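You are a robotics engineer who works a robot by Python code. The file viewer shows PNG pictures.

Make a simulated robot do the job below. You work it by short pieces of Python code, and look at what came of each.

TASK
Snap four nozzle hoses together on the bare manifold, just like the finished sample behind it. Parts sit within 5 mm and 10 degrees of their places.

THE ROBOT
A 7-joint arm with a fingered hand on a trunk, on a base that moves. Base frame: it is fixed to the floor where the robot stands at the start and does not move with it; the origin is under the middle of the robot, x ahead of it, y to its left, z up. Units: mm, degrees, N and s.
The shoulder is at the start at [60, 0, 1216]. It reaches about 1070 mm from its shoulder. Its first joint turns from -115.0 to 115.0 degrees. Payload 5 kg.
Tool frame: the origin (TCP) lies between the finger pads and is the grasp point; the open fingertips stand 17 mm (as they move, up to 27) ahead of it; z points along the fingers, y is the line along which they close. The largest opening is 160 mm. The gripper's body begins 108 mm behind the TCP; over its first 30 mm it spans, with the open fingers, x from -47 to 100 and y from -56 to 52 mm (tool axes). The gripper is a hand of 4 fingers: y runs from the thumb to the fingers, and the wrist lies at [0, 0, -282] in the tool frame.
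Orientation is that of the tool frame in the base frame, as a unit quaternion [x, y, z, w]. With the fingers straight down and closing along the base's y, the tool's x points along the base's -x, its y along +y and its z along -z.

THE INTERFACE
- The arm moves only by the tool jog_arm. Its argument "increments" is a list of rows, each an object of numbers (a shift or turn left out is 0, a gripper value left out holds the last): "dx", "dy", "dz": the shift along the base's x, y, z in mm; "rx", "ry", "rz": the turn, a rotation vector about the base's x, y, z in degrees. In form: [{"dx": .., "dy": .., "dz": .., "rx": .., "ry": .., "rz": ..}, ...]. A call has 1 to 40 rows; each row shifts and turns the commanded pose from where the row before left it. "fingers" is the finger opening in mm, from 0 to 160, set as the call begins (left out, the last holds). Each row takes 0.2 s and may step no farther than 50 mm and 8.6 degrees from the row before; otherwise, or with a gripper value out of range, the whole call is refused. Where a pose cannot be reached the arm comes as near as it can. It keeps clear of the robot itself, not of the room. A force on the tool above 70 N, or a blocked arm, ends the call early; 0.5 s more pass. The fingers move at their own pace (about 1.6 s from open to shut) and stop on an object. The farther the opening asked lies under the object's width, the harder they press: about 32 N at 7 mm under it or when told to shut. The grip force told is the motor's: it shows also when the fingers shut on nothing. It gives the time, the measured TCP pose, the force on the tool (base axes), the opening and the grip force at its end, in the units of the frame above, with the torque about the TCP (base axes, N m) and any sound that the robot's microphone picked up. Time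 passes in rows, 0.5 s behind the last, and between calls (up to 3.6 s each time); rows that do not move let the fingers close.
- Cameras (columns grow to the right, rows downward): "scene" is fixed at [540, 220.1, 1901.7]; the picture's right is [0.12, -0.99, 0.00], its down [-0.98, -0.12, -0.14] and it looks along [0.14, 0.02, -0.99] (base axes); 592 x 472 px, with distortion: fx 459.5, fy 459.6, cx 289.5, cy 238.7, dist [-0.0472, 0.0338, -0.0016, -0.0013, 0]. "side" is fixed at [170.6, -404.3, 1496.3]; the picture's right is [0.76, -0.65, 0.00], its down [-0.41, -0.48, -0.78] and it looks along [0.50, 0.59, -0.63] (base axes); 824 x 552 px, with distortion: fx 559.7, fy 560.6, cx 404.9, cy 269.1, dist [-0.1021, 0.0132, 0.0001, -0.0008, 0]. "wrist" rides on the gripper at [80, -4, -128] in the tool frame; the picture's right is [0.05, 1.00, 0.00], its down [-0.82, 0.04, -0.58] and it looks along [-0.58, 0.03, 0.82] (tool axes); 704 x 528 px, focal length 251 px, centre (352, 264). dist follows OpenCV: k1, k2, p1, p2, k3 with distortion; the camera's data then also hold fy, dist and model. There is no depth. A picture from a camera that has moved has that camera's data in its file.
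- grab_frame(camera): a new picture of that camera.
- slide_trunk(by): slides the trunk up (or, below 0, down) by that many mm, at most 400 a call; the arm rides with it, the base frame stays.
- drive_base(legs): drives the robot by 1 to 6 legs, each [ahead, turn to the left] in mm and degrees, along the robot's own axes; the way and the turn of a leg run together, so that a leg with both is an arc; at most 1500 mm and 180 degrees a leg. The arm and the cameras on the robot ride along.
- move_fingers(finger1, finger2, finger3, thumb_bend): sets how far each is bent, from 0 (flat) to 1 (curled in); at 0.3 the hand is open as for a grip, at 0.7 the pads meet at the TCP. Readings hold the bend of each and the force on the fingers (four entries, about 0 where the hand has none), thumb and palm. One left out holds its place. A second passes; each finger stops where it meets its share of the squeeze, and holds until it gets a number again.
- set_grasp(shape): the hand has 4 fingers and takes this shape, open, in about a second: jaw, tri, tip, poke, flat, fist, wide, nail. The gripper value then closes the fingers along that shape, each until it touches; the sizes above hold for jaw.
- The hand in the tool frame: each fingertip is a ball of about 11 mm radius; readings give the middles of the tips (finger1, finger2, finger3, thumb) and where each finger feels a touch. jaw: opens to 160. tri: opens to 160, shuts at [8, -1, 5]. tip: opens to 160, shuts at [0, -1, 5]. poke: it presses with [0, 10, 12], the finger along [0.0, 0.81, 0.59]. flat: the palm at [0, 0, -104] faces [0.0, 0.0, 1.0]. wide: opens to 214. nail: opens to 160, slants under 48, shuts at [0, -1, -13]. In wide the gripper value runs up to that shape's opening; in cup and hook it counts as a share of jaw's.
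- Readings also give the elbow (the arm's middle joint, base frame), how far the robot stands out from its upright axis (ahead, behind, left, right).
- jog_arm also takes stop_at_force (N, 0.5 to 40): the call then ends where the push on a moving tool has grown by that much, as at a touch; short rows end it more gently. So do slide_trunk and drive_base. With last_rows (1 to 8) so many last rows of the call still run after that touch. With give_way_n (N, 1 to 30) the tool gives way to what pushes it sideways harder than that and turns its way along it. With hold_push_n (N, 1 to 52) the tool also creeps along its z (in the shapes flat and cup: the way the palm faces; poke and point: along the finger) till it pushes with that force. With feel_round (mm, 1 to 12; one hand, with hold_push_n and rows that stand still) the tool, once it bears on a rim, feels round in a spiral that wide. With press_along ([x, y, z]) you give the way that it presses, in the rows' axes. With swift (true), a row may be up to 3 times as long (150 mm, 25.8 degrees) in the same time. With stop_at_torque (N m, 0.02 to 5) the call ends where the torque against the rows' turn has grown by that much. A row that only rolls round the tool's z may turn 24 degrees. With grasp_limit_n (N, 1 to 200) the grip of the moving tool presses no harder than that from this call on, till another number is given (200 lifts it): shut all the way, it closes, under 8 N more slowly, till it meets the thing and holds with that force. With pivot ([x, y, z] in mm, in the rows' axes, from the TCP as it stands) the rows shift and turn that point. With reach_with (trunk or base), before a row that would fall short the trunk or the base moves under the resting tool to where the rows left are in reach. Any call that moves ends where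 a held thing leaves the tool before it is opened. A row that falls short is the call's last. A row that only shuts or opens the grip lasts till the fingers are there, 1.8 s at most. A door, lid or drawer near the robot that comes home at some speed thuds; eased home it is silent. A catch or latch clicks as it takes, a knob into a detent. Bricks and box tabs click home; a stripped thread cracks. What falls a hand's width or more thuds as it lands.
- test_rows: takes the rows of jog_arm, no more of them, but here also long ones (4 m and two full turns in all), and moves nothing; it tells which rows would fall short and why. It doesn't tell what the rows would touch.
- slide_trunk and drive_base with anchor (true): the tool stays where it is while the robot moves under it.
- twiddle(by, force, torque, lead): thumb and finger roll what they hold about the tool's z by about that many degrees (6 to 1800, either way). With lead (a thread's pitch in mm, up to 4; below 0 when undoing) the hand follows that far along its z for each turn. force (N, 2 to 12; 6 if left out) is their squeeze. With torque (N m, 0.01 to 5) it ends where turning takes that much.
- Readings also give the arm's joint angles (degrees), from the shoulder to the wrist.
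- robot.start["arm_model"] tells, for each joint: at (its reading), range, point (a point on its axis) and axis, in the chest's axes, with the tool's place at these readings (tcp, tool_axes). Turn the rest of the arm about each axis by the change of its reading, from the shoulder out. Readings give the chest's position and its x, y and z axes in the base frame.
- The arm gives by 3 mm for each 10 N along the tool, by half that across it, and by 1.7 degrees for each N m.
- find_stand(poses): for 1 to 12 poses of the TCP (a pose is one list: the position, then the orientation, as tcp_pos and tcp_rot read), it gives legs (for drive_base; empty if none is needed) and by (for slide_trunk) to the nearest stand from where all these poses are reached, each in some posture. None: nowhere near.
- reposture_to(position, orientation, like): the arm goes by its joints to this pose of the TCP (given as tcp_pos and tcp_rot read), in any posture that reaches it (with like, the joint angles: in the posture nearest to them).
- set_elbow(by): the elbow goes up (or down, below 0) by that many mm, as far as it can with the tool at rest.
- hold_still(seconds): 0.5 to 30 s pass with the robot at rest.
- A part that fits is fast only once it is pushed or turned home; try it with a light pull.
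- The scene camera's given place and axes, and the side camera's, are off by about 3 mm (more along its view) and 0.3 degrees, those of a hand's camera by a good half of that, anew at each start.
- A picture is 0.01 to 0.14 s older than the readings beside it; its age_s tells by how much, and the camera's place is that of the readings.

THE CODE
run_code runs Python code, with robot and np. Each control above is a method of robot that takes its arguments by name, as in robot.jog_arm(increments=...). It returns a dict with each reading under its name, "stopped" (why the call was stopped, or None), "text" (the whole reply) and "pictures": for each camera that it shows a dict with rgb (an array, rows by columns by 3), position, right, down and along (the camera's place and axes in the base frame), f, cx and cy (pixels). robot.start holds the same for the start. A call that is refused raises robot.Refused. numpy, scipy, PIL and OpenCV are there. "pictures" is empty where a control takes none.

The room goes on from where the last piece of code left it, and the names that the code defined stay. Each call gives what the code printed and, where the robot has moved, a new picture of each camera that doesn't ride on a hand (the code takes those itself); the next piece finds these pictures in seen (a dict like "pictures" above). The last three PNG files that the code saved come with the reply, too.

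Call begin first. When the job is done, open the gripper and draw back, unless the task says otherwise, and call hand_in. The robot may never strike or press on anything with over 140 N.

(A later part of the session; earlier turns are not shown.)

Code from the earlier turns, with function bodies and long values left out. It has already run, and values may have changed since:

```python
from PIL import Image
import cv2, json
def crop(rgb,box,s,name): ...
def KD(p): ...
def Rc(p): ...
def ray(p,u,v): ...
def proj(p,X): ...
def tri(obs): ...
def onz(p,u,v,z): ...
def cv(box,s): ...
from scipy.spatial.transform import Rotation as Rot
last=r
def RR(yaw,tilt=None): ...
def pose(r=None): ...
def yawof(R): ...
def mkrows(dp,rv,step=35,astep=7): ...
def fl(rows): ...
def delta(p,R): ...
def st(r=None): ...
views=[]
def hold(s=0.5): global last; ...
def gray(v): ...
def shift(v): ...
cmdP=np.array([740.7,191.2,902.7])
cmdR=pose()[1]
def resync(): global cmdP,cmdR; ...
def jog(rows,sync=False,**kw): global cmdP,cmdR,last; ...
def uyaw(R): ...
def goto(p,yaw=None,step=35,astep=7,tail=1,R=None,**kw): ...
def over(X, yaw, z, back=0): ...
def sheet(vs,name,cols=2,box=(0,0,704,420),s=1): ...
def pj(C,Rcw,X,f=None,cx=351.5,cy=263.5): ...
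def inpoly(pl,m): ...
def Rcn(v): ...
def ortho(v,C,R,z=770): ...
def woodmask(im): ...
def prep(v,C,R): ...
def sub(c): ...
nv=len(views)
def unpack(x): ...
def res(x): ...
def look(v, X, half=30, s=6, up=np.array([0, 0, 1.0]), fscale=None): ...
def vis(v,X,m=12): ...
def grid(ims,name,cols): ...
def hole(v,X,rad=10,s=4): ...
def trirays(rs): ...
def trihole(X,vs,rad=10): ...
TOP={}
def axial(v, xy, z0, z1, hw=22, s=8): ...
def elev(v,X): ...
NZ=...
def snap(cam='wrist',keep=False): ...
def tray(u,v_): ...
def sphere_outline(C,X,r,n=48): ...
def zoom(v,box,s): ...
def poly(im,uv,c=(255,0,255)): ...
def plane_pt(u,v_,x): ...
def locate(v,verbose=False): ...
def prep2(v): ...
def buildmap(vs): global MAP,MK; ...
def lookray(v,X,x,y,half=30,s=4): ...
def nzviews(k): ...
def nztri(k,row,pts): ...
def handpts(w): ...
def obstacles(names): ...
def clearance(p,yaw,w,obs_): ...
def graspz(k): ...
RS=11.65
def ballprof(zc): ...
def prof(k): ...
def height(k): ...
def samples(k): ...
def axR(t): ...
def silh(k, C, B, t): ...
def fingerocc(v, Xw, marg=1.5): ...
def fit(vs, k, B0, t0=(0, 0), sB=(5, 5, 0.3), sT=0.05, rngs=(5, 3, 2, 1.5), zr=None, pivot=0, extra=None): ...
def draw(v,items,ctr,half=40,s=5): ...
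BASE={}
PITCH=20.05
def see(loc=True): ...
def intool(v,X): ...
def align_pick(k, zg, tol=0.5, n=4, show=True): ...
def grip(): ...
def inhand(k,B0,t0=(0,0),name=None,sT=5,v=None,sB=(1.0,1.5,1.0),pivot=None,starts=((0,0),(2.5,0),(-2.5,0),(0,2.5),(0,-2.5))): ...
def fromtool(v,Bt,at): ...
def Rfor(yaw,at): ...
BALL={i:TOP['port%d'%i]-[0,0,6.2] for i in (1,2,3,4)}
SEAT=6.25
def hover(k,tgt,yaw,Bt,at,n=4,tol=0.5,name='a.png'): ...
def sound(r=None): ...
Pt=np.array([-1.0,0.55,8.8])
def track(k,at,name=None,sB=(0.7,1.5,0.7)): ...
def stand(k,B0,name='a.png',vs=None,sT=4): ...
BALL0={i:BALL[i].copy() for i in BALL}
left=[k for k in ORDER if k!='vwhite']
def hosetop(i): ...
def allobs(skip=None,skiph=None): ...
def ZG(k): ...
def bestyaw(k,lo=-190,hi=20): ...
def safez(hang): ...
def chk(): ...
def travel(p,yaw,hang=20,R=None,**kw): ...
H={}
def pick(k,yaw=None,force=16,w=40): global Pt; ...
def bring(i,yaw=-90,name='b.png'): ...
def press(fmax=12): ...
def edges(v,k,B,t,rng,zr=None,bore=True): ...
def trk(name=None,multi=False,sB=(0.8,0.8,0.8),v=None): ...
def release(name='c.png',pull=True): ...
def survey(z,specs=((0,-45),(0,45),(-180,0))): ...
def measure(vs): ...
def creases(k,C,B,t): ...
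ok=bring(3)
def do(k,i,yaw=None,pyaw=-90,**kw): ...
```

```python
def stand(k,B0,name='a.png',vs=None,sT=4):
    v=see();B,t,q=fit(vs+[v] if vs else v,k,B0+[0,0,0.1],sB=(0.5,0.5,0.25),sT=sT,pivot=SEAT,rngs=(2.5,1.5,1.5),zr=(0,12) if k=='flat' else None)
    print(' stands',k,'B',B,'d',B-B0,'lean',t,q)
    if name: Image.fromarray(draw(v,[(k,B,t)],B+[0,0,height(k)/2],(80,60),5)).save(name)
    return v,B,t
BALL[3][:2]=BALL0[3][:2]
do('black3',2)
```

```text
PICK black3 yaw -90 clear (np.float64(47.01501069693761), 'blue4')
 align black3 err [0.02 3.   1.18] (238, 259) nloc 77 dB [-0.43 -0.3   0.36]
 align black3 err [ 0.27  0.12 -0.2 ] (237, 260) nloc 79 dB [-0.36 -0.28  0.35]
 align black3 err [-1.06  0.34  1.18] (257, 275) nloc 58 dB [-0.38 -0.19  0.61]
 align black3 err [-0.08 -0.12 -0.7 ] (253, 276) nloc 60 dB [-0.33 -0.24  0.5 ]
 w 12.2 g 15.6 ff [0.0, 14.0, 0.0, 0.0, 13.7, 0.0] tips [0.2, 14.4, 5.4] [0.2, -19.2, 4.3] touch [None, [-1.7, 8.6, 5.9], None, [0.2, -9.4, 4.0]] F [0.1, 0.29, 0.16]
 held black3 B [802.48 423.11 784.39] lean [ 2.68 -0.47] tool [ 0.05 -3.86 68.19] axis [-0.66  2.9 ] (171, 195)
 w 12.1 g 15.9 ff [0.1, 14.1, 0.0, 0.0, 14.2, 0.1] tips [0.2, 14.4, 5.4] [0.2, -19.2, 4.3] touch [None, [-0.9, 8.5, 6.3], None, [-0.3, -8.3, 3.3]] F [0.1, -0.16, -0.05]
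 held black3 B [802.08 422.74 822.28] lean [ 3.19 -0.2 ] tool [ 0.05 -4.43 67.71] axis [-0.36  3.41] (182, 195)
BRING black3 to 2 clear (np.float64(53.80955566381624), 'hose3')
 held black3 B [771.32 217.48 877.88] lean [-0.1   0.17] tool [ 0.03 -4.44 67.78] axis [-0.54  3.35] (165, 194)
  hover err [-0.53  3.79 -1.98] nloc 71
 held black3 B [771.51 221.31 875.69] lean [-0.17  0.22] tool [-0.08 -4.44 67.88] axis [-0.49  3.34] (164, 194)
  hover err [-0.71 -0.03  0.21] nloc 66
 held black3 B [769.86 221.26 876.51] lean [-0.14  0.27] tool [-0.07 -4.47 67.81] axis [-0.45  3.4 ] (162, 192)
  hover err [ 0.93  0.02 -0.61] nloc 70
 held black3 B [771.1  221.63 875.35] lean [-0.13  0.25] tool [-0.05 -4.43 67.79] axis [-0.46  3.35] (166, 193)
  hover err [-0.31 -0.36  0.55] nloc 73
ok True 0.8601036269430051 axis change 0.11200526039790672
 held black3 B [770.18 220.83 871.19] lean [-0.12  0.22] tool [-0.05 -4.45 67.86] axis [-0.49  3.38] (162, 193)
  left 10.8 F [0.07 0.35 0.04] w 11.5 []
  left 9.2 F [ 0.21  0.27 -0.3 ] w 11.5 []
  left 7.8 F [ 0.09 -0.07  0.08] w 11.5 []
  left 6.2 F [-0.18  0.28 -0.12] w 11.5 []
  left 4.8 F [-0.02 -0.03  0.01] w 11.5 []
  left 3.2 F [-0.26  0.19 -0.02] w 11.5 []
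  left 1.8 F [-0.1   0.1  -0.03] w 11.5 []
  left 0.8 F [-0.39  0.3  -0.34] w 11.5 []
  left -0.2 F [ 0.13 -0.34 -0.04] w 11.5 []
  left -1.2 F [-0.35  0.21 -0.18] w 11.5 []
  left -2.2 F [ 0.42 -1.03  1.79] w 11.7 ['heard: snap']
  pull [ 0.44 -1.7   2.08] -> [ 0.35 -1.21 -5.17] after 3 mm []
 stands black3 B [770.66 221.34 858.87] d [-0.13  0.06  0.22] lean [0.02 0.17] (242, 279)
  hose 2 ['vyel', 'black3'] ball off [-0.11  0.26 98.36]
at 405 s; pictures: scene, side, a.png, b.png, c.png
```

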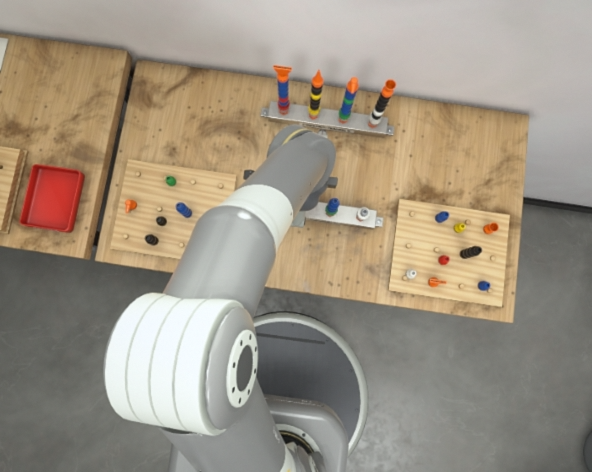

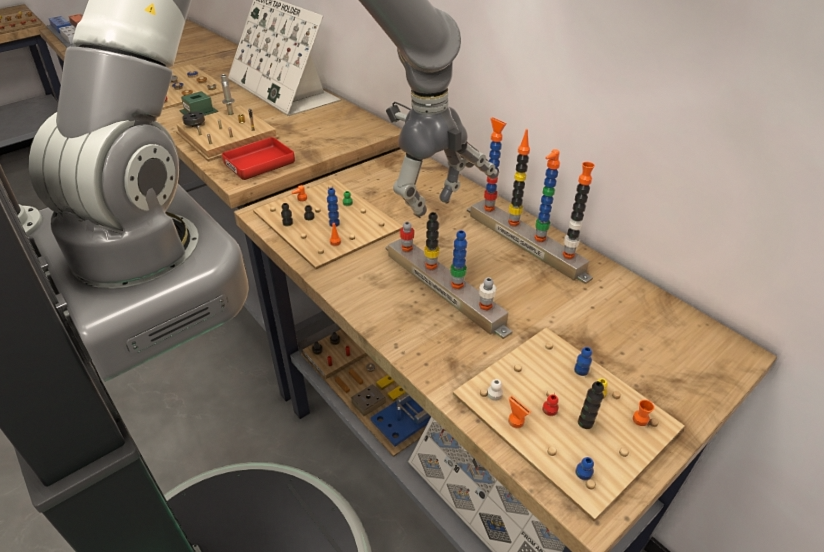

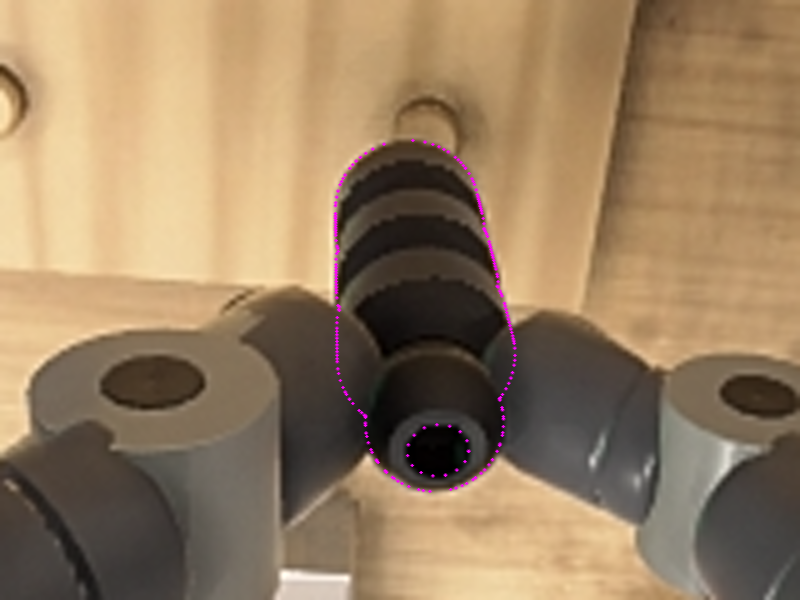

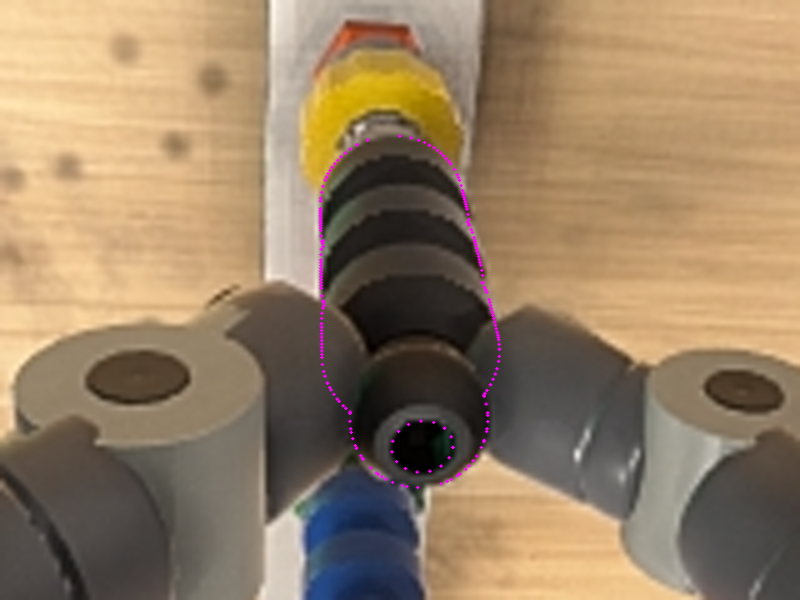

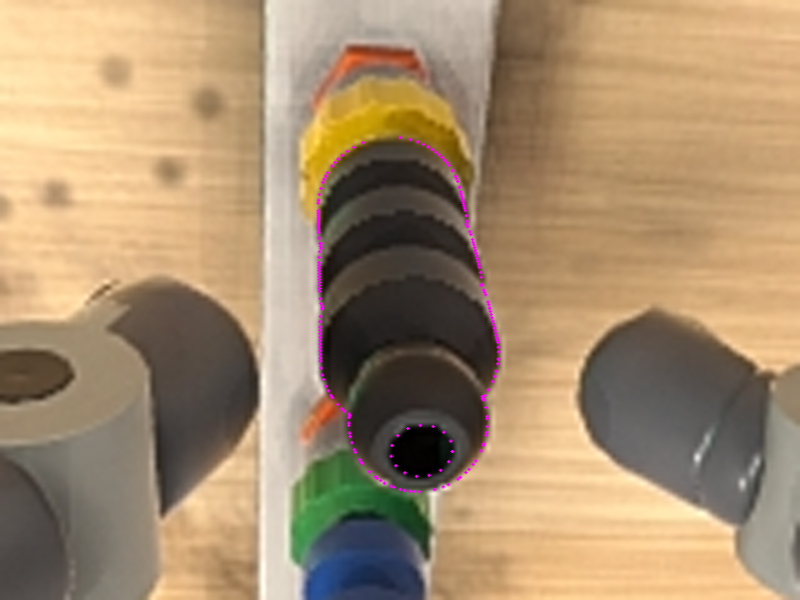

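```python
for k in ['blue1','red1','black1','white1']: print(k,bestyaw(k,-230,30))
pick('blue1');a0=H['at'].copy();ok=bring(1);print(ok,H['q'],np.degrees(np.linalg.norm(H['at']-a0)))
```

```text
blue1 (np.int64(-130), np.float64(35.46783540565057))
red1 (np.int64(-40), np.float64(22.349262877923806))
black1 (np.int64(-225), np.float64(21.79142733769961))
white1 (np.int64(-85), np.float64(23.362973177321727))
PICK blue1 yaw -130 clear (np.float64(35.46783540565057), 'flare')
WARN pose err [ 1.28 -5.37 -1.56]
 align blue1 err [-0.49  3.93  2.68] (148, 158) nloc 0 dB [-0.24  1.07  0.08]
WARN pose err [ 2.03 -4.1  -2.02]
 align blue1 err [-0.26  0.54 -0.27] (149, 157) nloc 0 dB [0.5  0.11 0.02]
WARN pose err [ 0.61 -5.07 -0.63]
 align blue1 err [ 0.33  0.35 -0.61] (161, 166) nloc 0 dB [-0.15 -0.38  0.14]
 w 12.4 g 5.0 ff [0.0, 5.3, 0.0, 0.0, 4.4, 0.0] tips [0.1, 13.7, 6.2] [-0.4, -22.3, 3.7] touch [None, [0.6, 8.9, 12.2], None, [-0.4, -12.6, 7.9]] F [0.37, -0.76, 2.4]
 held blue1 B [ 635.06 -243.2   784.96] lean [ 1.11 -0.39] tool [ 0.75 -3.1  28.26] axis [0.4  1.22] (96, 99)
 w 12.0 g 5.1 ff [0.1, 4.2, 0.0, 0.0, 3.9, 0.0] tips [0.1, 13.7, 6.2] [-0.3, -21.7, 3.6] touch [None, [0.1, 8.0, 9.0], None, [0.2, -12.9, 9.3]] F [0.51, -0.02, 0.16]
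 held blue1 B [ 634.74 -241.37  821.55] lean [ 2.27 -1.34] tool [ 0.93 -3.36 28.22] axis [0.42 2.59] (97, 97)
BRING blue1 to 1 clear (np.float64(53.65537382433246), 'hose2')
WARN pose err [-0.18 -5.08 -3.26]
WARN pose err [-1.38 -5.88 -1.23]
 held blue1 B [771.25 290.93 878.47] lean [-0.18 -0.03] tool [ 1.02 -2.33 27.75] axis [0.16 2.65] (75, 85)
  hover err [ 1.15  5.49 -2.57] nloc 64
WARN pose err [-2.03 -5.77 -1.96]
 held blue1 B [772.44 297.05 875.85] lean [-0.23 -0.28] tool [ 1.17 -2.39 27.73] axis [-0.11  2.69] (76, 86)
  hover err [-0.04 -0.63  0.05] nloc 66
WARN pose err [-1.89 -5.16 -2.1 ]
 held blue1 B [772.22 297.1  876.06] lean [-0.22 -0.32] tool [ 1.28 -2.41 27.58] axis [-0.12  2.72] (78, 87)
  hover err [ 0.18 -0.68 -0.16] nloc 63
WARN pose err [-1.73 -4.71 -1.87]
 held blue1 B [773.25 296.18 875.8 ] lean [-0.03 -0.14] tool [ 1.13 -2.5  27.71] axis [0.07 2.92] (77, 85)
  hover err [-0.85  0.24  0.1 ] nloc 64
WARN pose err [-2.95 -5.2  -1.96]
 held blue1 B [772.53 296.   876.45] lean [-0.49 -0.17] tool [ 1.04 -2.25 27.96] axis [0.02 2.48] (75, 87)
  hover err [-0.13  0.41 -0.55] nloc 64
True 0.8620689655172413 0.41562596729354634
at 431 s; pictures: scene, side, a.png, b.png
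```

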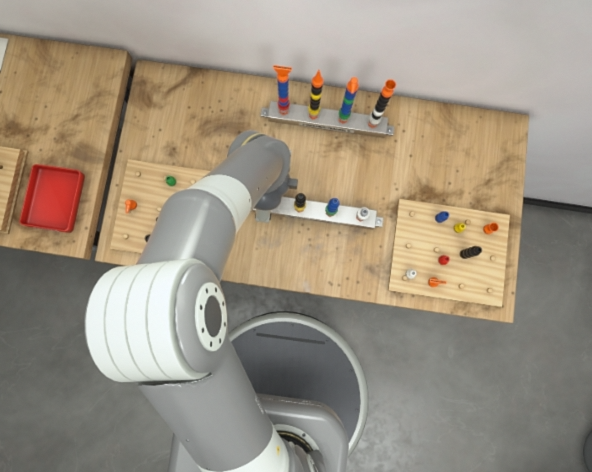

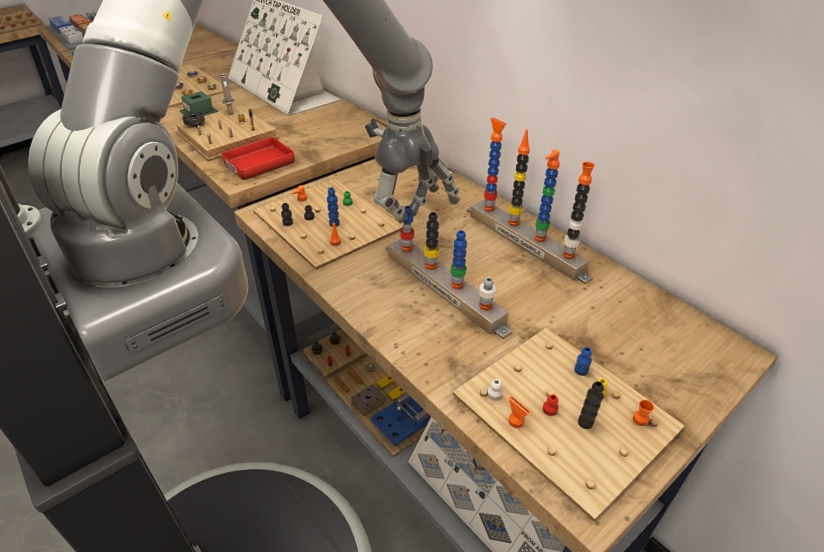

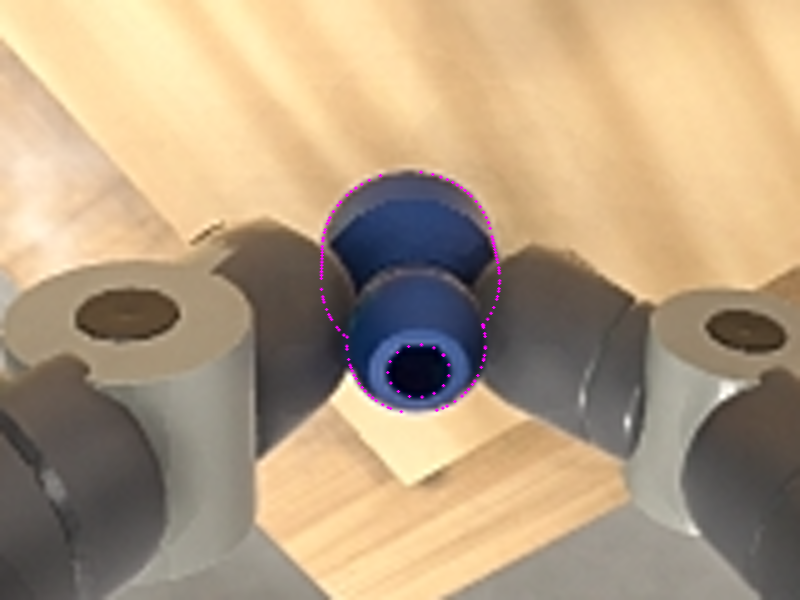

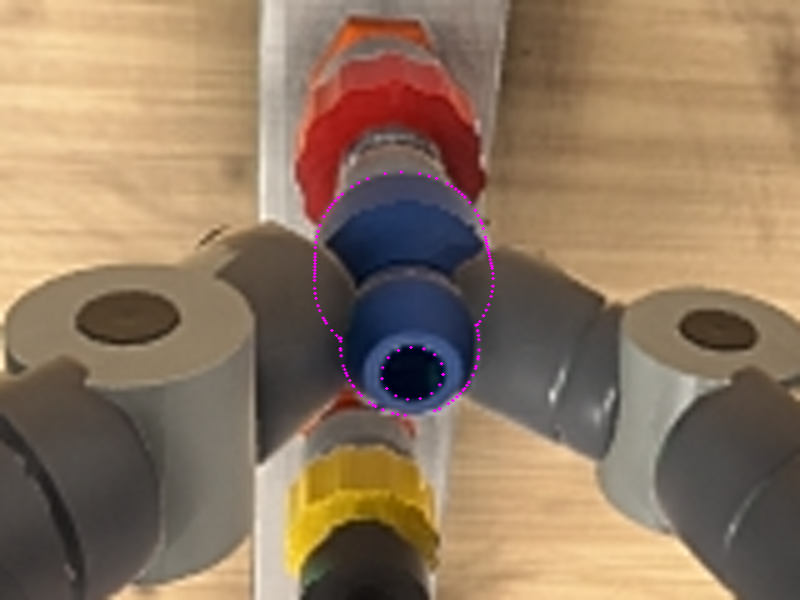

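```python
print(cmdP,pose()[0],Rot.from_matrix(cmdR@pose()[1].T).as_rotvec(degrees=True))
resync()
_travel=travel
def travel(*a,**k):
    global cmdP,cmdR
    p,R=pose();cmdP=cmdP+0.6*(p-cmdP);cmdR=Rot.from_matrix([cmdR,R]).mean().as_matrix()
    return _travel(*a,**k)
r=jog([{}]*6,fingers=0,grasp_limit_n=16);grip();print(r['text'][-400:])
v,B,t=trk('a.png');print(BALL[1]-B)
```

```text
[775.05 299.9  905.66] [772.1 294.7 903.7] [0.26 0.49 0.01]
 w 10.4 g 15.6 ff [0.0, 12.5, 0.0, 0.0, 13.8, 0.0] tips [-0.4, 11.0, 6.6] [0.2, -19.3, 2.7] touch [None, [0.1, 7.1, 4.5], None, [-0.5, -9.8, 5.3]] F [0.08, -0.09, -0.31]
int angles: [-31.8, 39.9, -24.9, 111.8, 20.8, 36.6, -23.1]
elbow: [508.7, 331.0, 1487.8]
joints allow a turn about the tool's z of: [240.0, -210.0]
trunk travel left (down, up): [-825.0, 165.0]
robot x, y, heading: [207.5, 202.2, -0.4]
stands out: [676.0, 302.0, 345.0, 345.0]
chest position: [205.8, 199.8, 1217.2]
chest axes: [[1.0, -0.0038, -0.0001], [0.0038, 1.0, -0.0001], [0.0001, 0.0001, 1.0]]
 held blue1 B [772.48 296.14 876.57] lean [-0.27 -0.15] tool [ 1.14 -2.34 27.77] axis [0.04 2.69] (74, 85)
[ -0.08   0.27 -11.67]
at 432 s; pictures: scene, side, a.png
```

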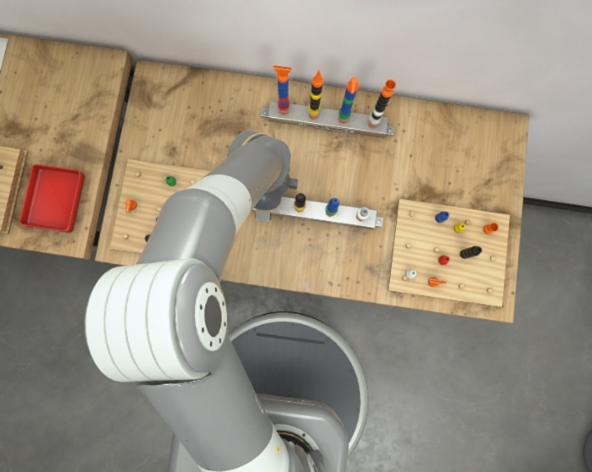

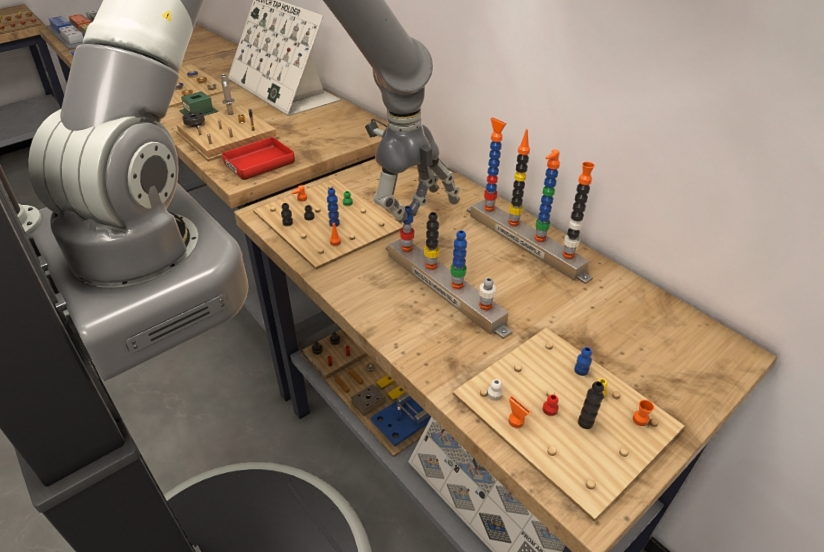

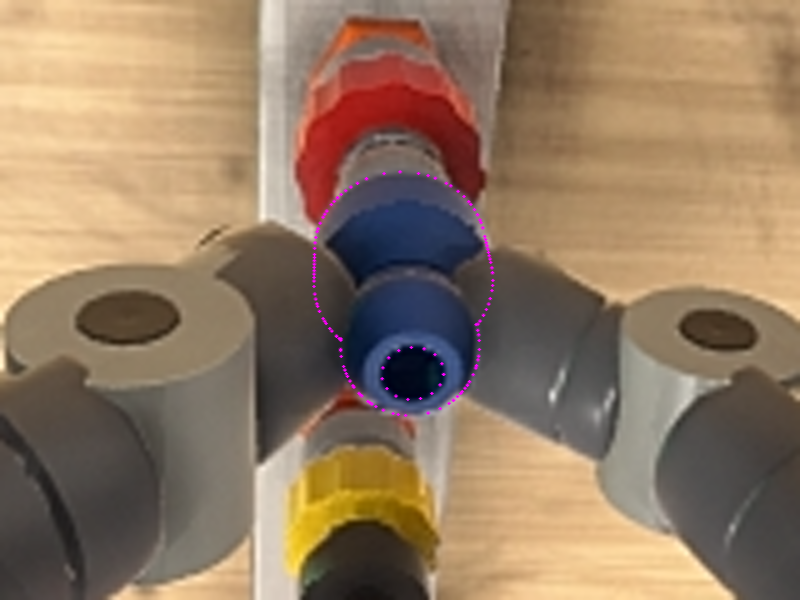

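```python
H.update(B=B,t=t)
_pick=pick
def pick(k,yaw=None,force=16,w=40):
    out=_pick(k,yaw,force,w)
    if last['grasp_force']<force-3:
        jog([{}]*6,fingers=0,grasp_limit_n=force);grip();out=trk('a.png')
    return out
if press():
    release()
    do('red1',1)
```

```text
held blue1 B [773.04 296.63 870.93] lean [-0.44 -0.73] tool [ 1.4  -2.25 27.79] axis [-0.55  2.48] (73, 85)
  left 10.8 F [-0.12 -0.06 -0.23] w 10.4 []
  left 9.2 F [-0.02 -0.04 -0.16] w 10.4 []
  left 7.8 F [-0.18 -0.14 -0.13] w 10.4 []
  left 6.2 F [-0.21 -0.11 -0.29] w 10.4 []
  left 4.8 F [-0.46 -0.37  0.32] w 10.3 []
  left 3.2 F [-0.18  0.14 -0.04] w 10.3 []
  left 1.8 F [-0.19  0.08  0.32] w 10.3 []
  left 0.8 F [-0.86 -0.01  0.07] w 10.3 []
  left -0.2 F [-0.03 -0.23  0.63] w 10.3 []
  left -1.2 F [-1.47 -0.14  4.29] w 10.8 ['heard: snap']
  pull [-1.07  0.02  4.28] -> [-0.14 -0.29 -4.73] after 4 mm []
 stands blue1 B [772.38 296.7  858.9 ] d [-0.01  0.29  0.25] lean [ 0.02 -0.48] (148, 166)
  hose 1 ['vred', 'blue1'] ball off [-0.01  0.07 58.26]
PICK red1 yaw -40 clear (np.float64(22.349262877923806), 'blue2')
 align red1 err [-0.46  1.8   0.24] (126, 158) nloc 27 dB [ 0.13 -0.15  0.19]
 align red1 err [ 0.3  -0.33 -0.42] (135, 162) nloc 25 dB [-0.08 -0.13  0.09]
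 align red1 err [-0.97  0.64 -0.83] (139, 166) nloc 13 dB [-0.11 -0.29  0.25]
 align red1 err [-0.64  0.47 -1.22] (133, 162) nloc 15 dB [-0.12 -0.14  0.22]
 align red1 err [-0.74  0.42 -1.  ] (146, 165) nloc 15 dB [-0.15 -0.11  0.28]
WARN pose err [ 3.17 -3.23  3.72]
 align red1 err [-0.41  0.65 -0.92] (136, 165) nloc 15 dB [-0.05 -0.17  0.22]
 w 17.4 g 15.9 ff [0.0, 15.6, 0.0, 0.0, 12.1, 0.1] tips [0.2, 25.2, 5.5] [0.0, -8.6, 1.7] touch [None, [-0.4, 18.9, 6.8], None, [0.3, 1.4, 2.5]] F [1.38, 1.0, 5.15]
 held red1 B [ 685.77 -138.45  782.74] lean [ 3.67 -4.52] tool [ 5.13  1.45 28.68] axis [-5.59 -1.04] (73, 123)
 w 16.3 g 16.0 ff [0.0, 13.3, 0.0, 0.1, 12.8, 0.1] tips [0.2, 25.2, 5.5] [0.0, -8.6, 1.7] touch [None, [-0.3, 18.1, 5.3], None, [0.1, 0.3, 4.8]] F [-0.21, -0.33, 0.53]
 held red1 B [ 683.   -137.11  817.6 ] lean [ 6.56 -5.78] tool [ 6.08  1.25 28.45] axis [-8.42 -0.57] (64, 126)
Traceback (most recent call last):
  File "code42", line 11, in <module>
    do('red1',1)
    ~~^^^^^^^^^^
  File "code38", line 5, in do
    assert H['q']>0.55 and last['width']>6
           ^^^^^^^^^^^^^^^^^^^^^^^^^^^^^^^
AssertionError
at 468 s; pictures: scene, side, c.png, a.png
```

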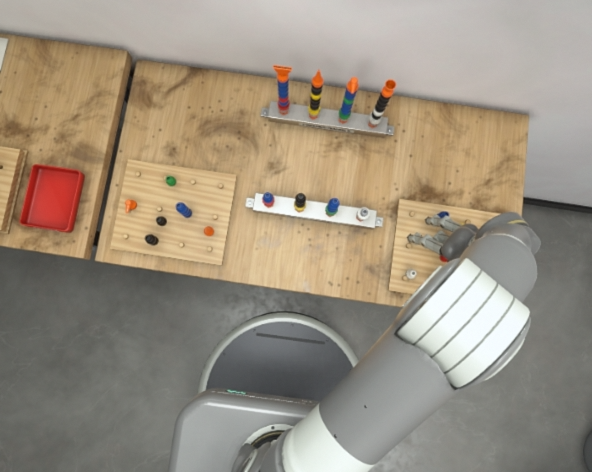

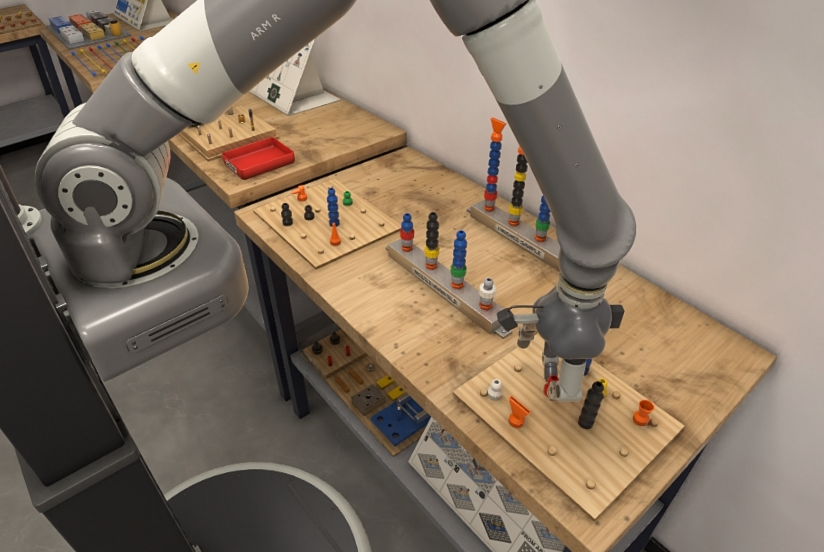

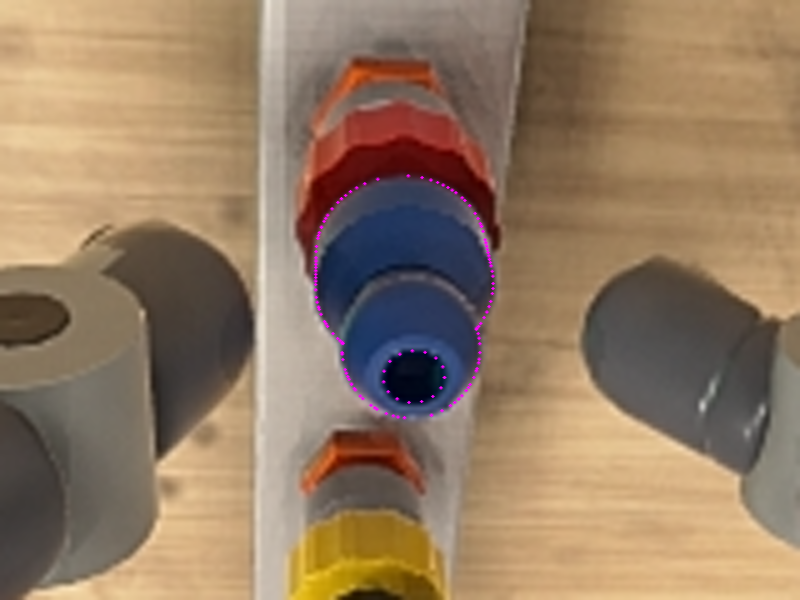

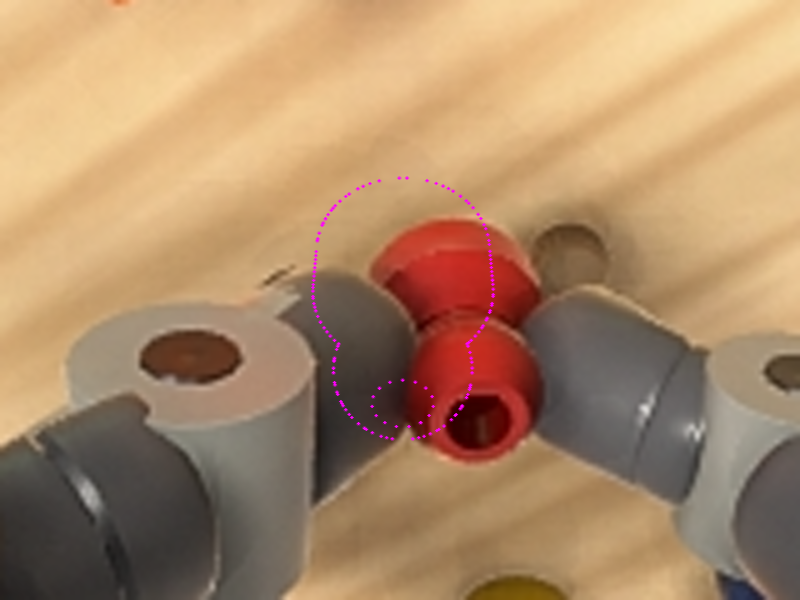

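```python
Pt=np.array([0.3,8.5,Pt[2]]);H['at']=np.array([0,0.05,-1.]);H['at']/=np.linalg.norm(H['at'])
v,B,t=trk('a.png',multi=True);v,B,t=trk('a.png',multi=True)
goto(cmdP+[0,0,70],R=cmdR,step=12,tail=2)
v=see();Image.fromarray(cv2.resize(v['rgb'][:400],None,fx=2,fy=2,interpolation=cv2.INTER_CUBIC)).save('b.png')
vv={kk:x for kk,x in v.items() if kk!='tips'}
for k in left:
    if BASE[k][1]<0 and vis(v,TOP[k],5):
        B,t,q=fit(v,k,BASE[k],sB=(3,3,0.3),zr=(0,12) if k=='flat' else None);print(k,B-BASE[k],q)
for k in ['blue2','yel1','black4']:print(k,clearance(BASE['red1']+[0,0,ZG('red1')],-40,40,obstacles([k])))
# peg height from the survey views
PG=np.array([713,-125,790.]);vs=sorted([w for w in views[:nv] if vis(w,PG)],key=lambda w:np.linalg.norm(w['C']-PG))[:6]
ims=[]
for w in vs:
    im,f=look(w,PG,15,8);cv2.drawMarker(im,(120,120),(255,0,255),0,12,1);ims.append(im)
grid(ims,'c.png',6);pegviews=vs
```

```text
held red1 B [ 691.98 -136.1   817.71] lean [3.29 2.88] tool [-0.19  7.79 28.27] axis [-0.4   3.99] (86, 90)
 held red1 B [ 691.97 -136.13  817.7 ] lean [3.31 2.93] tool [-0.19  7.75 28.26] axis [-0.39  4.04] (89, 93)
white1 [-0.21 -0.05  0.15] (97, 105)
black4 [ 0.03 -0.23  0.  ] (64, 74)
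yel1 [ 0.5  -0.2  -0.07] (105, 137)
blue2 [-0.62  0.34 -0.  ] (18, 32)
flat [-0.02 -0.18  0.06] (56, 64)
flare [-1.16  0.43 -0.02] (34, 34)
blue2 (np.float64(22.349262877923806), 'blue2')
yel1 (np.float64(61.643621825053074), 'yel1')
black4 (np.float64(25.29738028363868), 'black4')
at 470 s; pictures: scene, side, a.png, b.png, c.png
```

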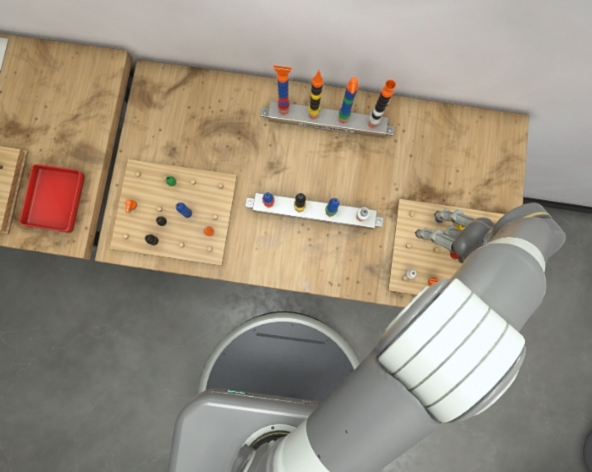

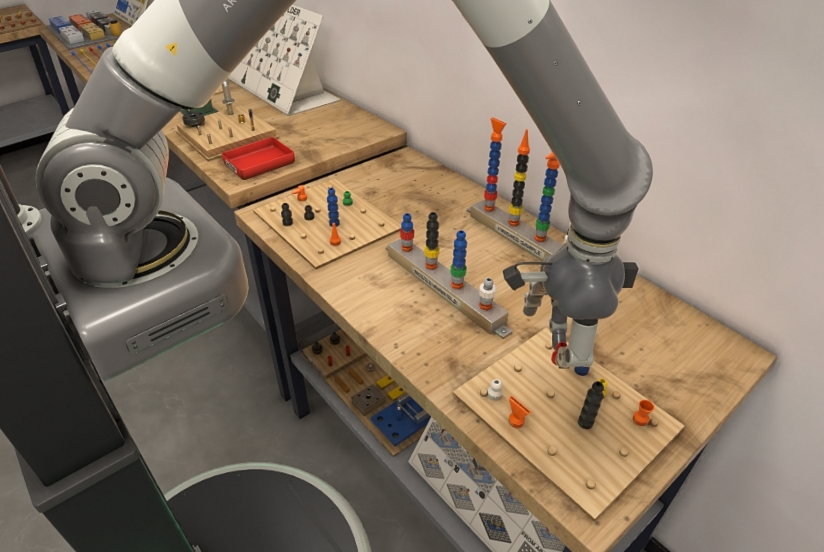

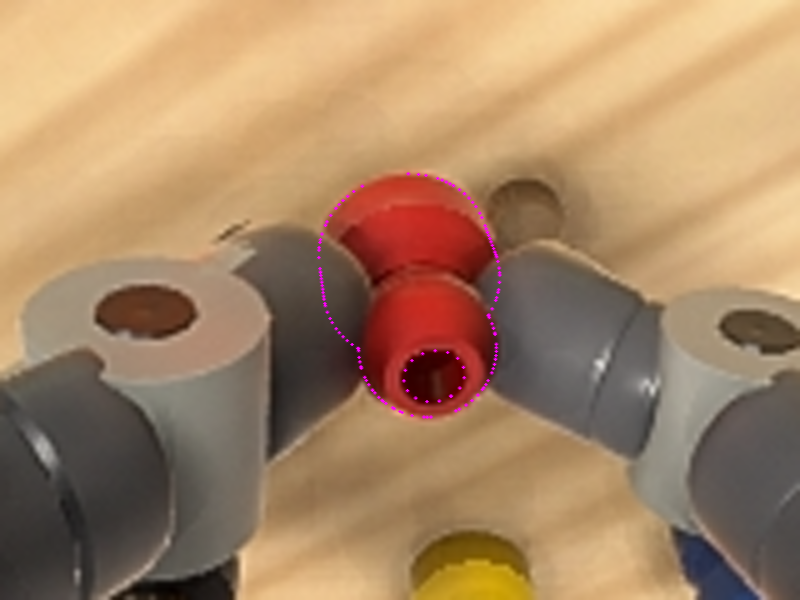

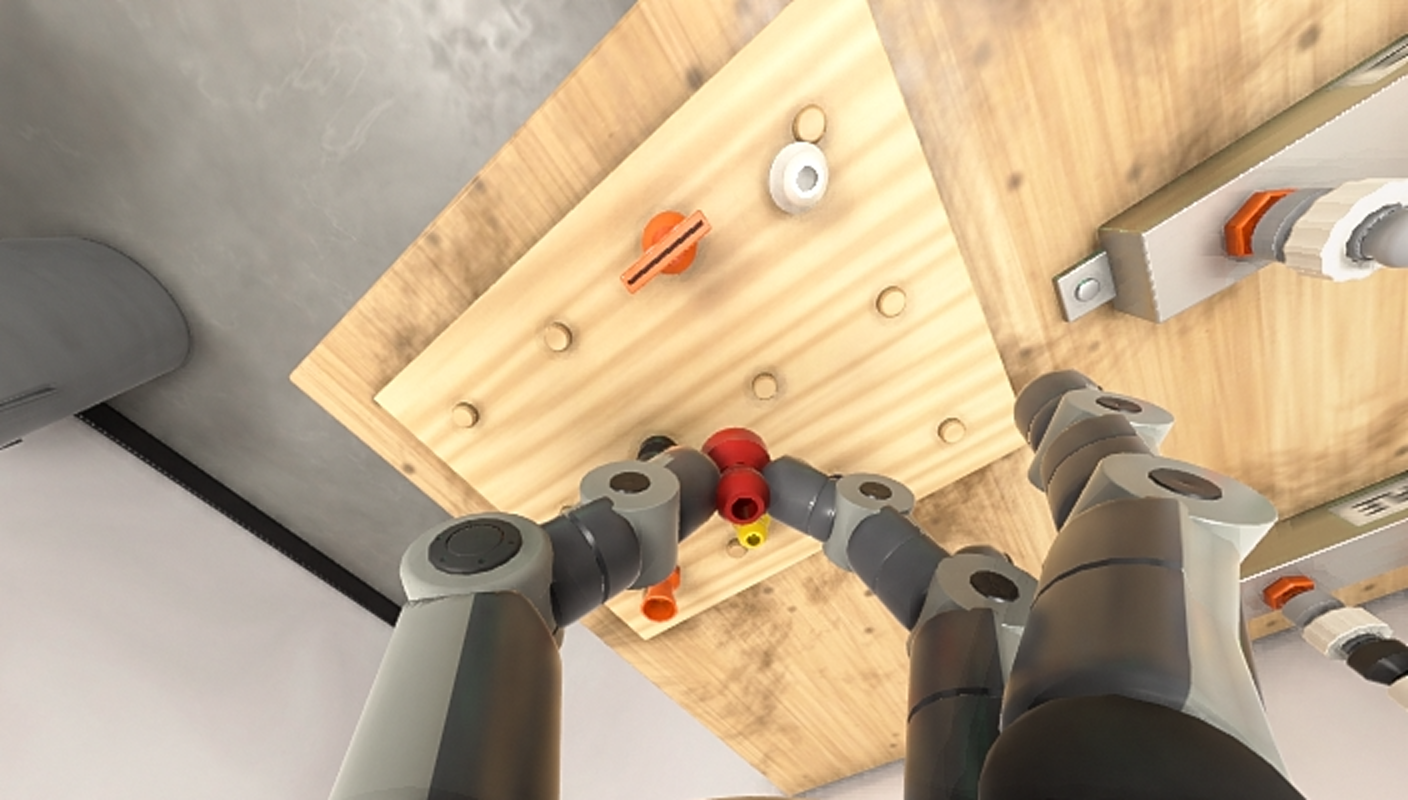

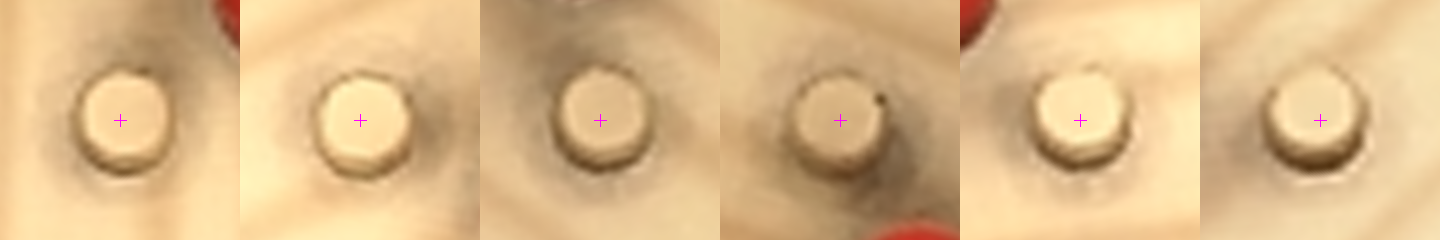

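```python
PEGS=[np.array(o)+a*np.array([80,-1.9])+b*np.array([-1.65,-70]) for o in([714,-55.3],[731,635.2]) for a in(-1,0,1) for b in range(4)]
def pegclear(k,yaw,w=40):
    if ZG(k)>36: return 99
    y=RR(yaw)[:2,1];s=np.r_[np.linspace(16,w/2+11,6),-np.linspace(18,w/2+13,6)];T=BASE[k][:2]+s[:,None]*y
    return min(np.linalg.norm(T-p,axis=1).min() for p in PEGS if np.linalg.norm(p-BASE[k][:2])>4)-6
def bestyaw(k,lo=-230,hi=25):
    ob=allobs(k);p=BASE[k]+[0,0,ZG(k)];ys=np.arange(lo,hi+1,5)
    c=np.array([clearance(p,y,40,ob)[0] for y in ys]);pc=np.array([pegclear(k,y) for y in ys])
    s=np.minimum(np.minimum(c,30),pc*2.5)-0.03*np.abs(ys+90);j=s.argmax()
    return int(ys[j]),(round(c[j],1),round(pc[j],1))
for k in left: print(k,bestyaw(k))
a0=H['at'].copy();ok=bring(1);dv=np.degrees(np.linalg.norm(H['at']-a0));print(ok,H['q'],dv)
if ok and H['q']>0.6 and dv<1.6:
    if press(): release()
```

```text
black1 (-45, (np.float64(16.7), np.float64(7.7)))
white1 (-85, (np.float64(23.4), np.float64(9.5)))
black4 (-90, (np.float64(43.7), np.int64(99)))
blue4 (-90, (np.float64(44.6), np.int64(99)))
green1 (-100, (np.float64(32.4), np.float64(14.8)))
yel1 (-115, (np.float64(13.2), np.float64(6.6)))
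blue2 (-100, (np.float64(31.9), np.int64(99)))
black2 (-15, (np.float64(34.3), np.int64(99)))
elbow (-90, (np.float64(44.1), np.float64(41.2)))
flat (-65, (np.float64(21.5), np.float64(48.3)))
cone (-150, (np.float64(20.5), np.float64(21.7)))
flare (-80, (np.float64(33.2), np.float64(15.8)))
BRING red1 to 1 clear (np.float64(53.71952550339337), 'hose2')
 held red1 B [772.56 295.32 900.21] lean [ 0.37 -0.79] tool [ 0.04  7.44 28.05] axis [-0.96  4.15] (86, 89)
  hover err [-0.17  1.17 -4.25] nloc 67
 held red1 B [772.61 296.76 895.15] lean [-0.78 -0.49] tool [-0.19  7.29 28.52] axis [-0.65  3.05] (93, 95)
  hover err [-0.22 -0.27  0.81] nloc 69
True 0.9789473684210527 1.02524183971345
 held red1 B [771.81 297.64 891.48] lean [-0.65 -1.15] tool [ 0.26  7.09 28.37] axis [-1.3   3.16] (85, 91)
  left 10.8 F [-0.18 -0.12 -0.22] w 15.2 []
  left 9.3 F [-0.04 -0.18  0.02] w 15.2 []
  left 7.8 F [-0.11 -0.37 -0.35] w 15.2 []
  left 6.3 F [-0.27 -0.19 -0.51] w 15.2 []
  left 4.8 F [-0.2  -0.23 -0.26] w 15.2 []
  left 3.3 F [-0.31 -0.27 -0.1 ] w 15.2 []
  left 1.8 F [ 0.15 -0.11  0.34] w 15.2 []
  left 0.8 F [ 0.01 -0.98  0.15] w 15.2 []
  left -0.2 F [-0.05 -0.2   0.16] w 15.2 []
  left -1.2 F [ 0.43 -0.14 -0.16] w 15.2 []
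  left -2.2 F [ 0.42 -0.94 -0.23] w 15.1 ['heard: snap']
  pull [ 0.41 -1.21 -0.19] -> [-0.33 -0.89 -4.44] after 2 mm []
 stands red1 B [772.29 296.56 878.92] d [-0.1   0.08  0.21] lean [ 0.21 -0.32] (132, 156)
  hose 1 ['vred', 'blue1', 'red1'] ball off [-0.02 -0.   78.31]
at 495 s; pictures: scene, side, b.png, c.png
```

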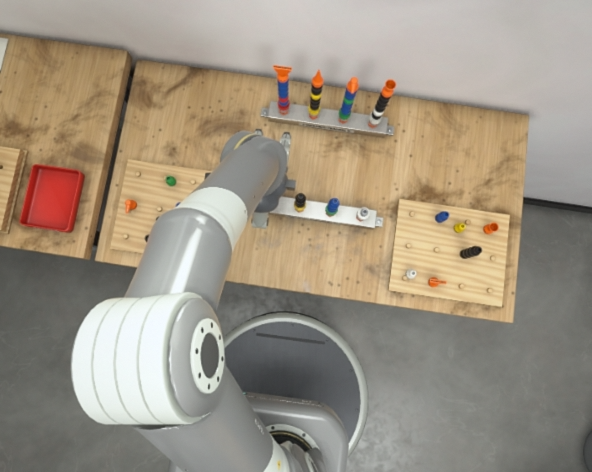

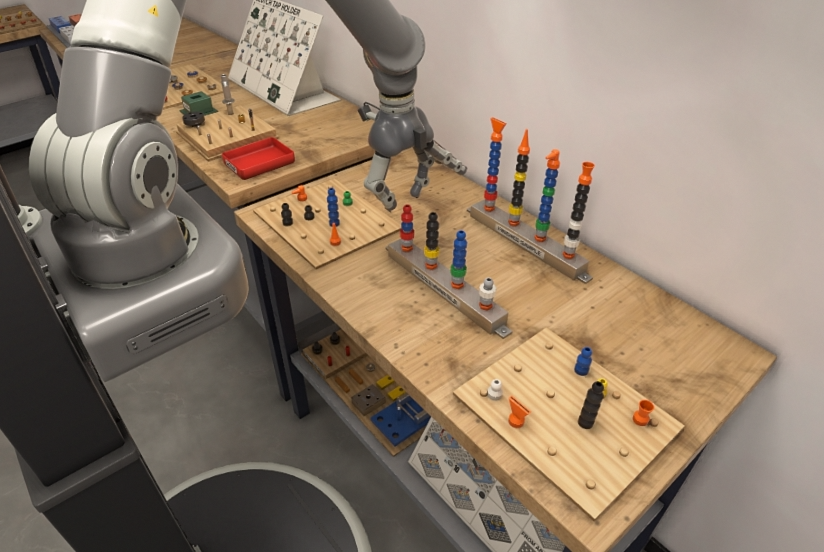

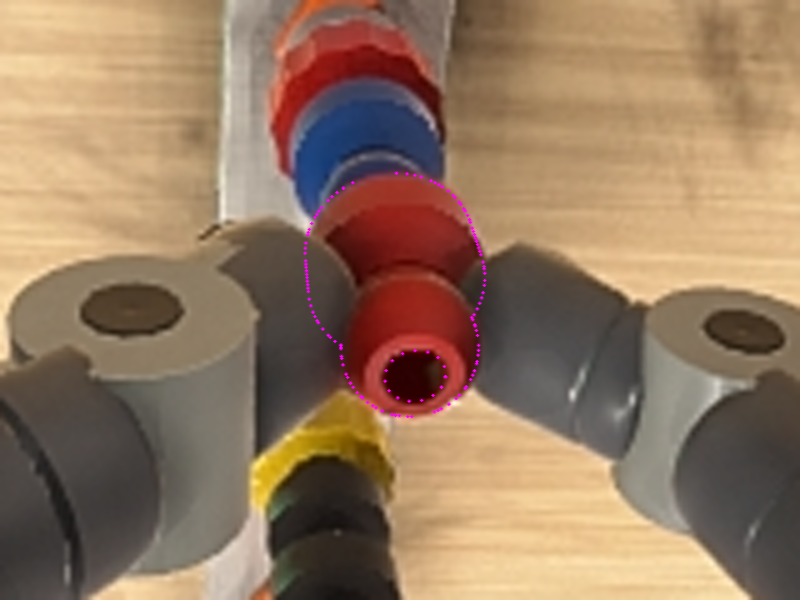

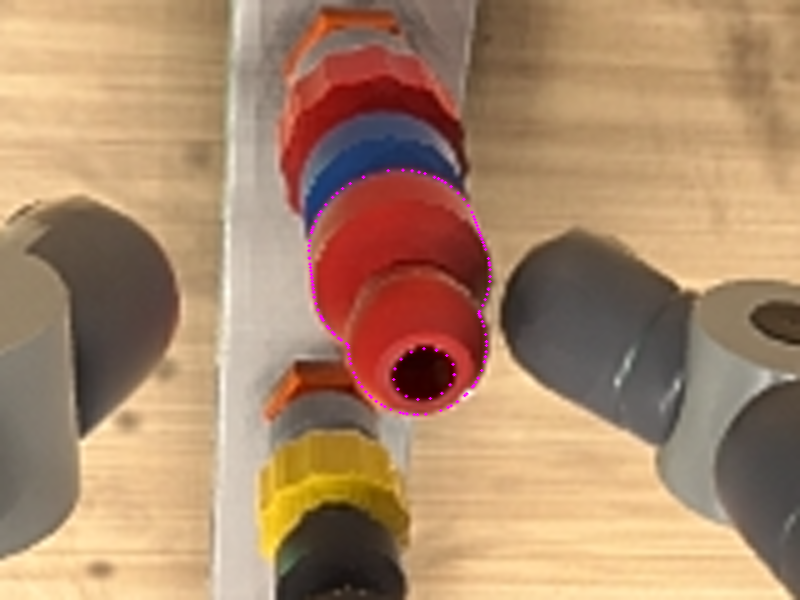

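```python
_align=align_pick
def align_pick(k,zg,**kw):
    out=_align(k,zg,**kw)
    tch=last.get('touch');f=np.array(last.get('mean force',last['ft_force']))
    if (tch and any(x is not None for x in tch)) or np.linalg.norm(f)>2.5:
        print('contact',tch,f);raise RuntimeError('contact before closing')
    return out
do('blue4',1)
```

```text
PICK blue4 yaw -90 clear (np.float64(44.6180271801199), 'cone')
 align blue4 err [0.94 1.33 0.45] (285, 308) nloc 42 dB [-0.4   0.03  0.38]
 align blue4 err [-0.14 -0.17 -0.37] (290, 309) nloc 52 dB [-0.28  0.01  0.38]
 align blue4 err [-0.52 -1.16  1.43] (294, 321) nloc 45 dB [-0.42  0.07  0.63]
 align blue4 err [ 0.34  0.19 -0.4 ] (288, 320) nloc 47 dB [-0.31  0.1   0.61]
 w 11.5 g 16.2 ff [0.0, 14.0, 0.0, 0.1, 13.0, 0.1] tips [0.0, 13.1, 5.6] [-0.6, -19.3, 4.5] touch [None, [0.7, 7.9, 7.0], None, [0.8, -8.7, 4.1]] F [0.35, -0.12, -0.06]
 held blue4 B [723.98 495.23 784.86] lean [ 1.95 -0.03] tool [ 0.94 -3.72 87.49] axis [-0.34  2.06] (219, 243)
 w 11.5 g 15.8 ff [0.0, 13.6, 0.1, 0.0, 13.5, 0.0] tips [0.0, 13.1, 5.6] [-0.6, -19.3, 4.5] touch [None, [0.2, 7.8, 5.8], None, [1.0, -10.3, 3.8]] F [0.07, -0.43, -0.23]
 held blue4 B [723.73 495.5  822.92] lean [2.59 0.  ] tool [ 1.03 -4.55 87.03] axis [-0.29  2.64] (230, 241)
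BRING blue4 to 1 clear (np.float64(70.54596526543517), 'hose2')
 held blue4 B [771.28 295.36 920.45] lean [0.17 0.24] tool [ 1.15 -4.58 87.08] axis [-0.41  2.67] (218, 244)
  hover err [ 1.1   1.05 -4.44] nloc 72
 held blue4 B [772.99 297.68 916.02] lean [ 0.22 -0.31] tool [ 1.4  -4.66 87.05] axis [-0.6   2.77] (219, 246)
  hover err [-0.61 -1.26 -0.01] nloc 72
 held blue4 B [771.62 297.2  916.01] lean [ 0.25 -0.48] tool [ 1.4  -4.65 87.2 ] axis [-0.65  2.77] (220, 246)
  hover err [ 0.76 -0.78  0.  ] nloc 75
 held blue4 B [773.07 296.41 916.94] lean [ 0.23 -0.28] tool [ 1.21 -4.65 87.16] axis [-0.48  2.79] (217, 245)
  hover err [-0.68  0.01 -0.93] nloc 73
 held blue4 B [772.52 297.08 915.2 ] lean [ 0.26 -0.45] tool [ 1.37 -4.67 87.18] axis [-0.63  2.77] (219, 246)
  hover err [-0.13 -0.67  0.82] nloc 72
ok True 0.8902439024390244 axis change 0.36666070752865143
 held blue4 B [772.7  296.37 912.09] lean [ 0.29 -0.47] tool [ 1.37 -4.65 87.14] axis [-0.62  2.75] (217, 245)
  left 10.7 F [-0.07  0.07 -0.09] w 11.4 []
  left 9.2 F [ 0.24  0.32 -0.39] w 11.4 []
  left 7.7 F [-0.33  0.1  -0.4 ] w 11.4 []
  left 6.2 F [-0.14  0.22 -0.35] w 11.4 []
  left 4.7 F [0.51 0.47 0.14] w 11.4 []
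  left 3.2 F [-0.05  0.68  0.12] w 11.4 []
  left 1.7 F [ 0.02 -0.15 -0.56] w 11.4 []
  left 0.7 F [-0.02  0.34 -0.24] w 11.5 []
  left -0.3 F [ 0.21  0.34 -0.02] w 11.8 ['heard: snap']
  pull [-0.15  0.13 -0.19] -> [ 0.54 -0.08 -4.47] after 1 mm []
 stands blue4 B [772.2  296.59 899.1 ] d [-0.18  0.18  0.34] lean [ 0.04 -0.07] (281, 319)
  hose 1 ['vred', 'blue1', 'red1', 'blue4'] ball off [ -0.13   0.07 158.52]
at 531 s; pictures: scene, side, a.png, b.png, c.png
```

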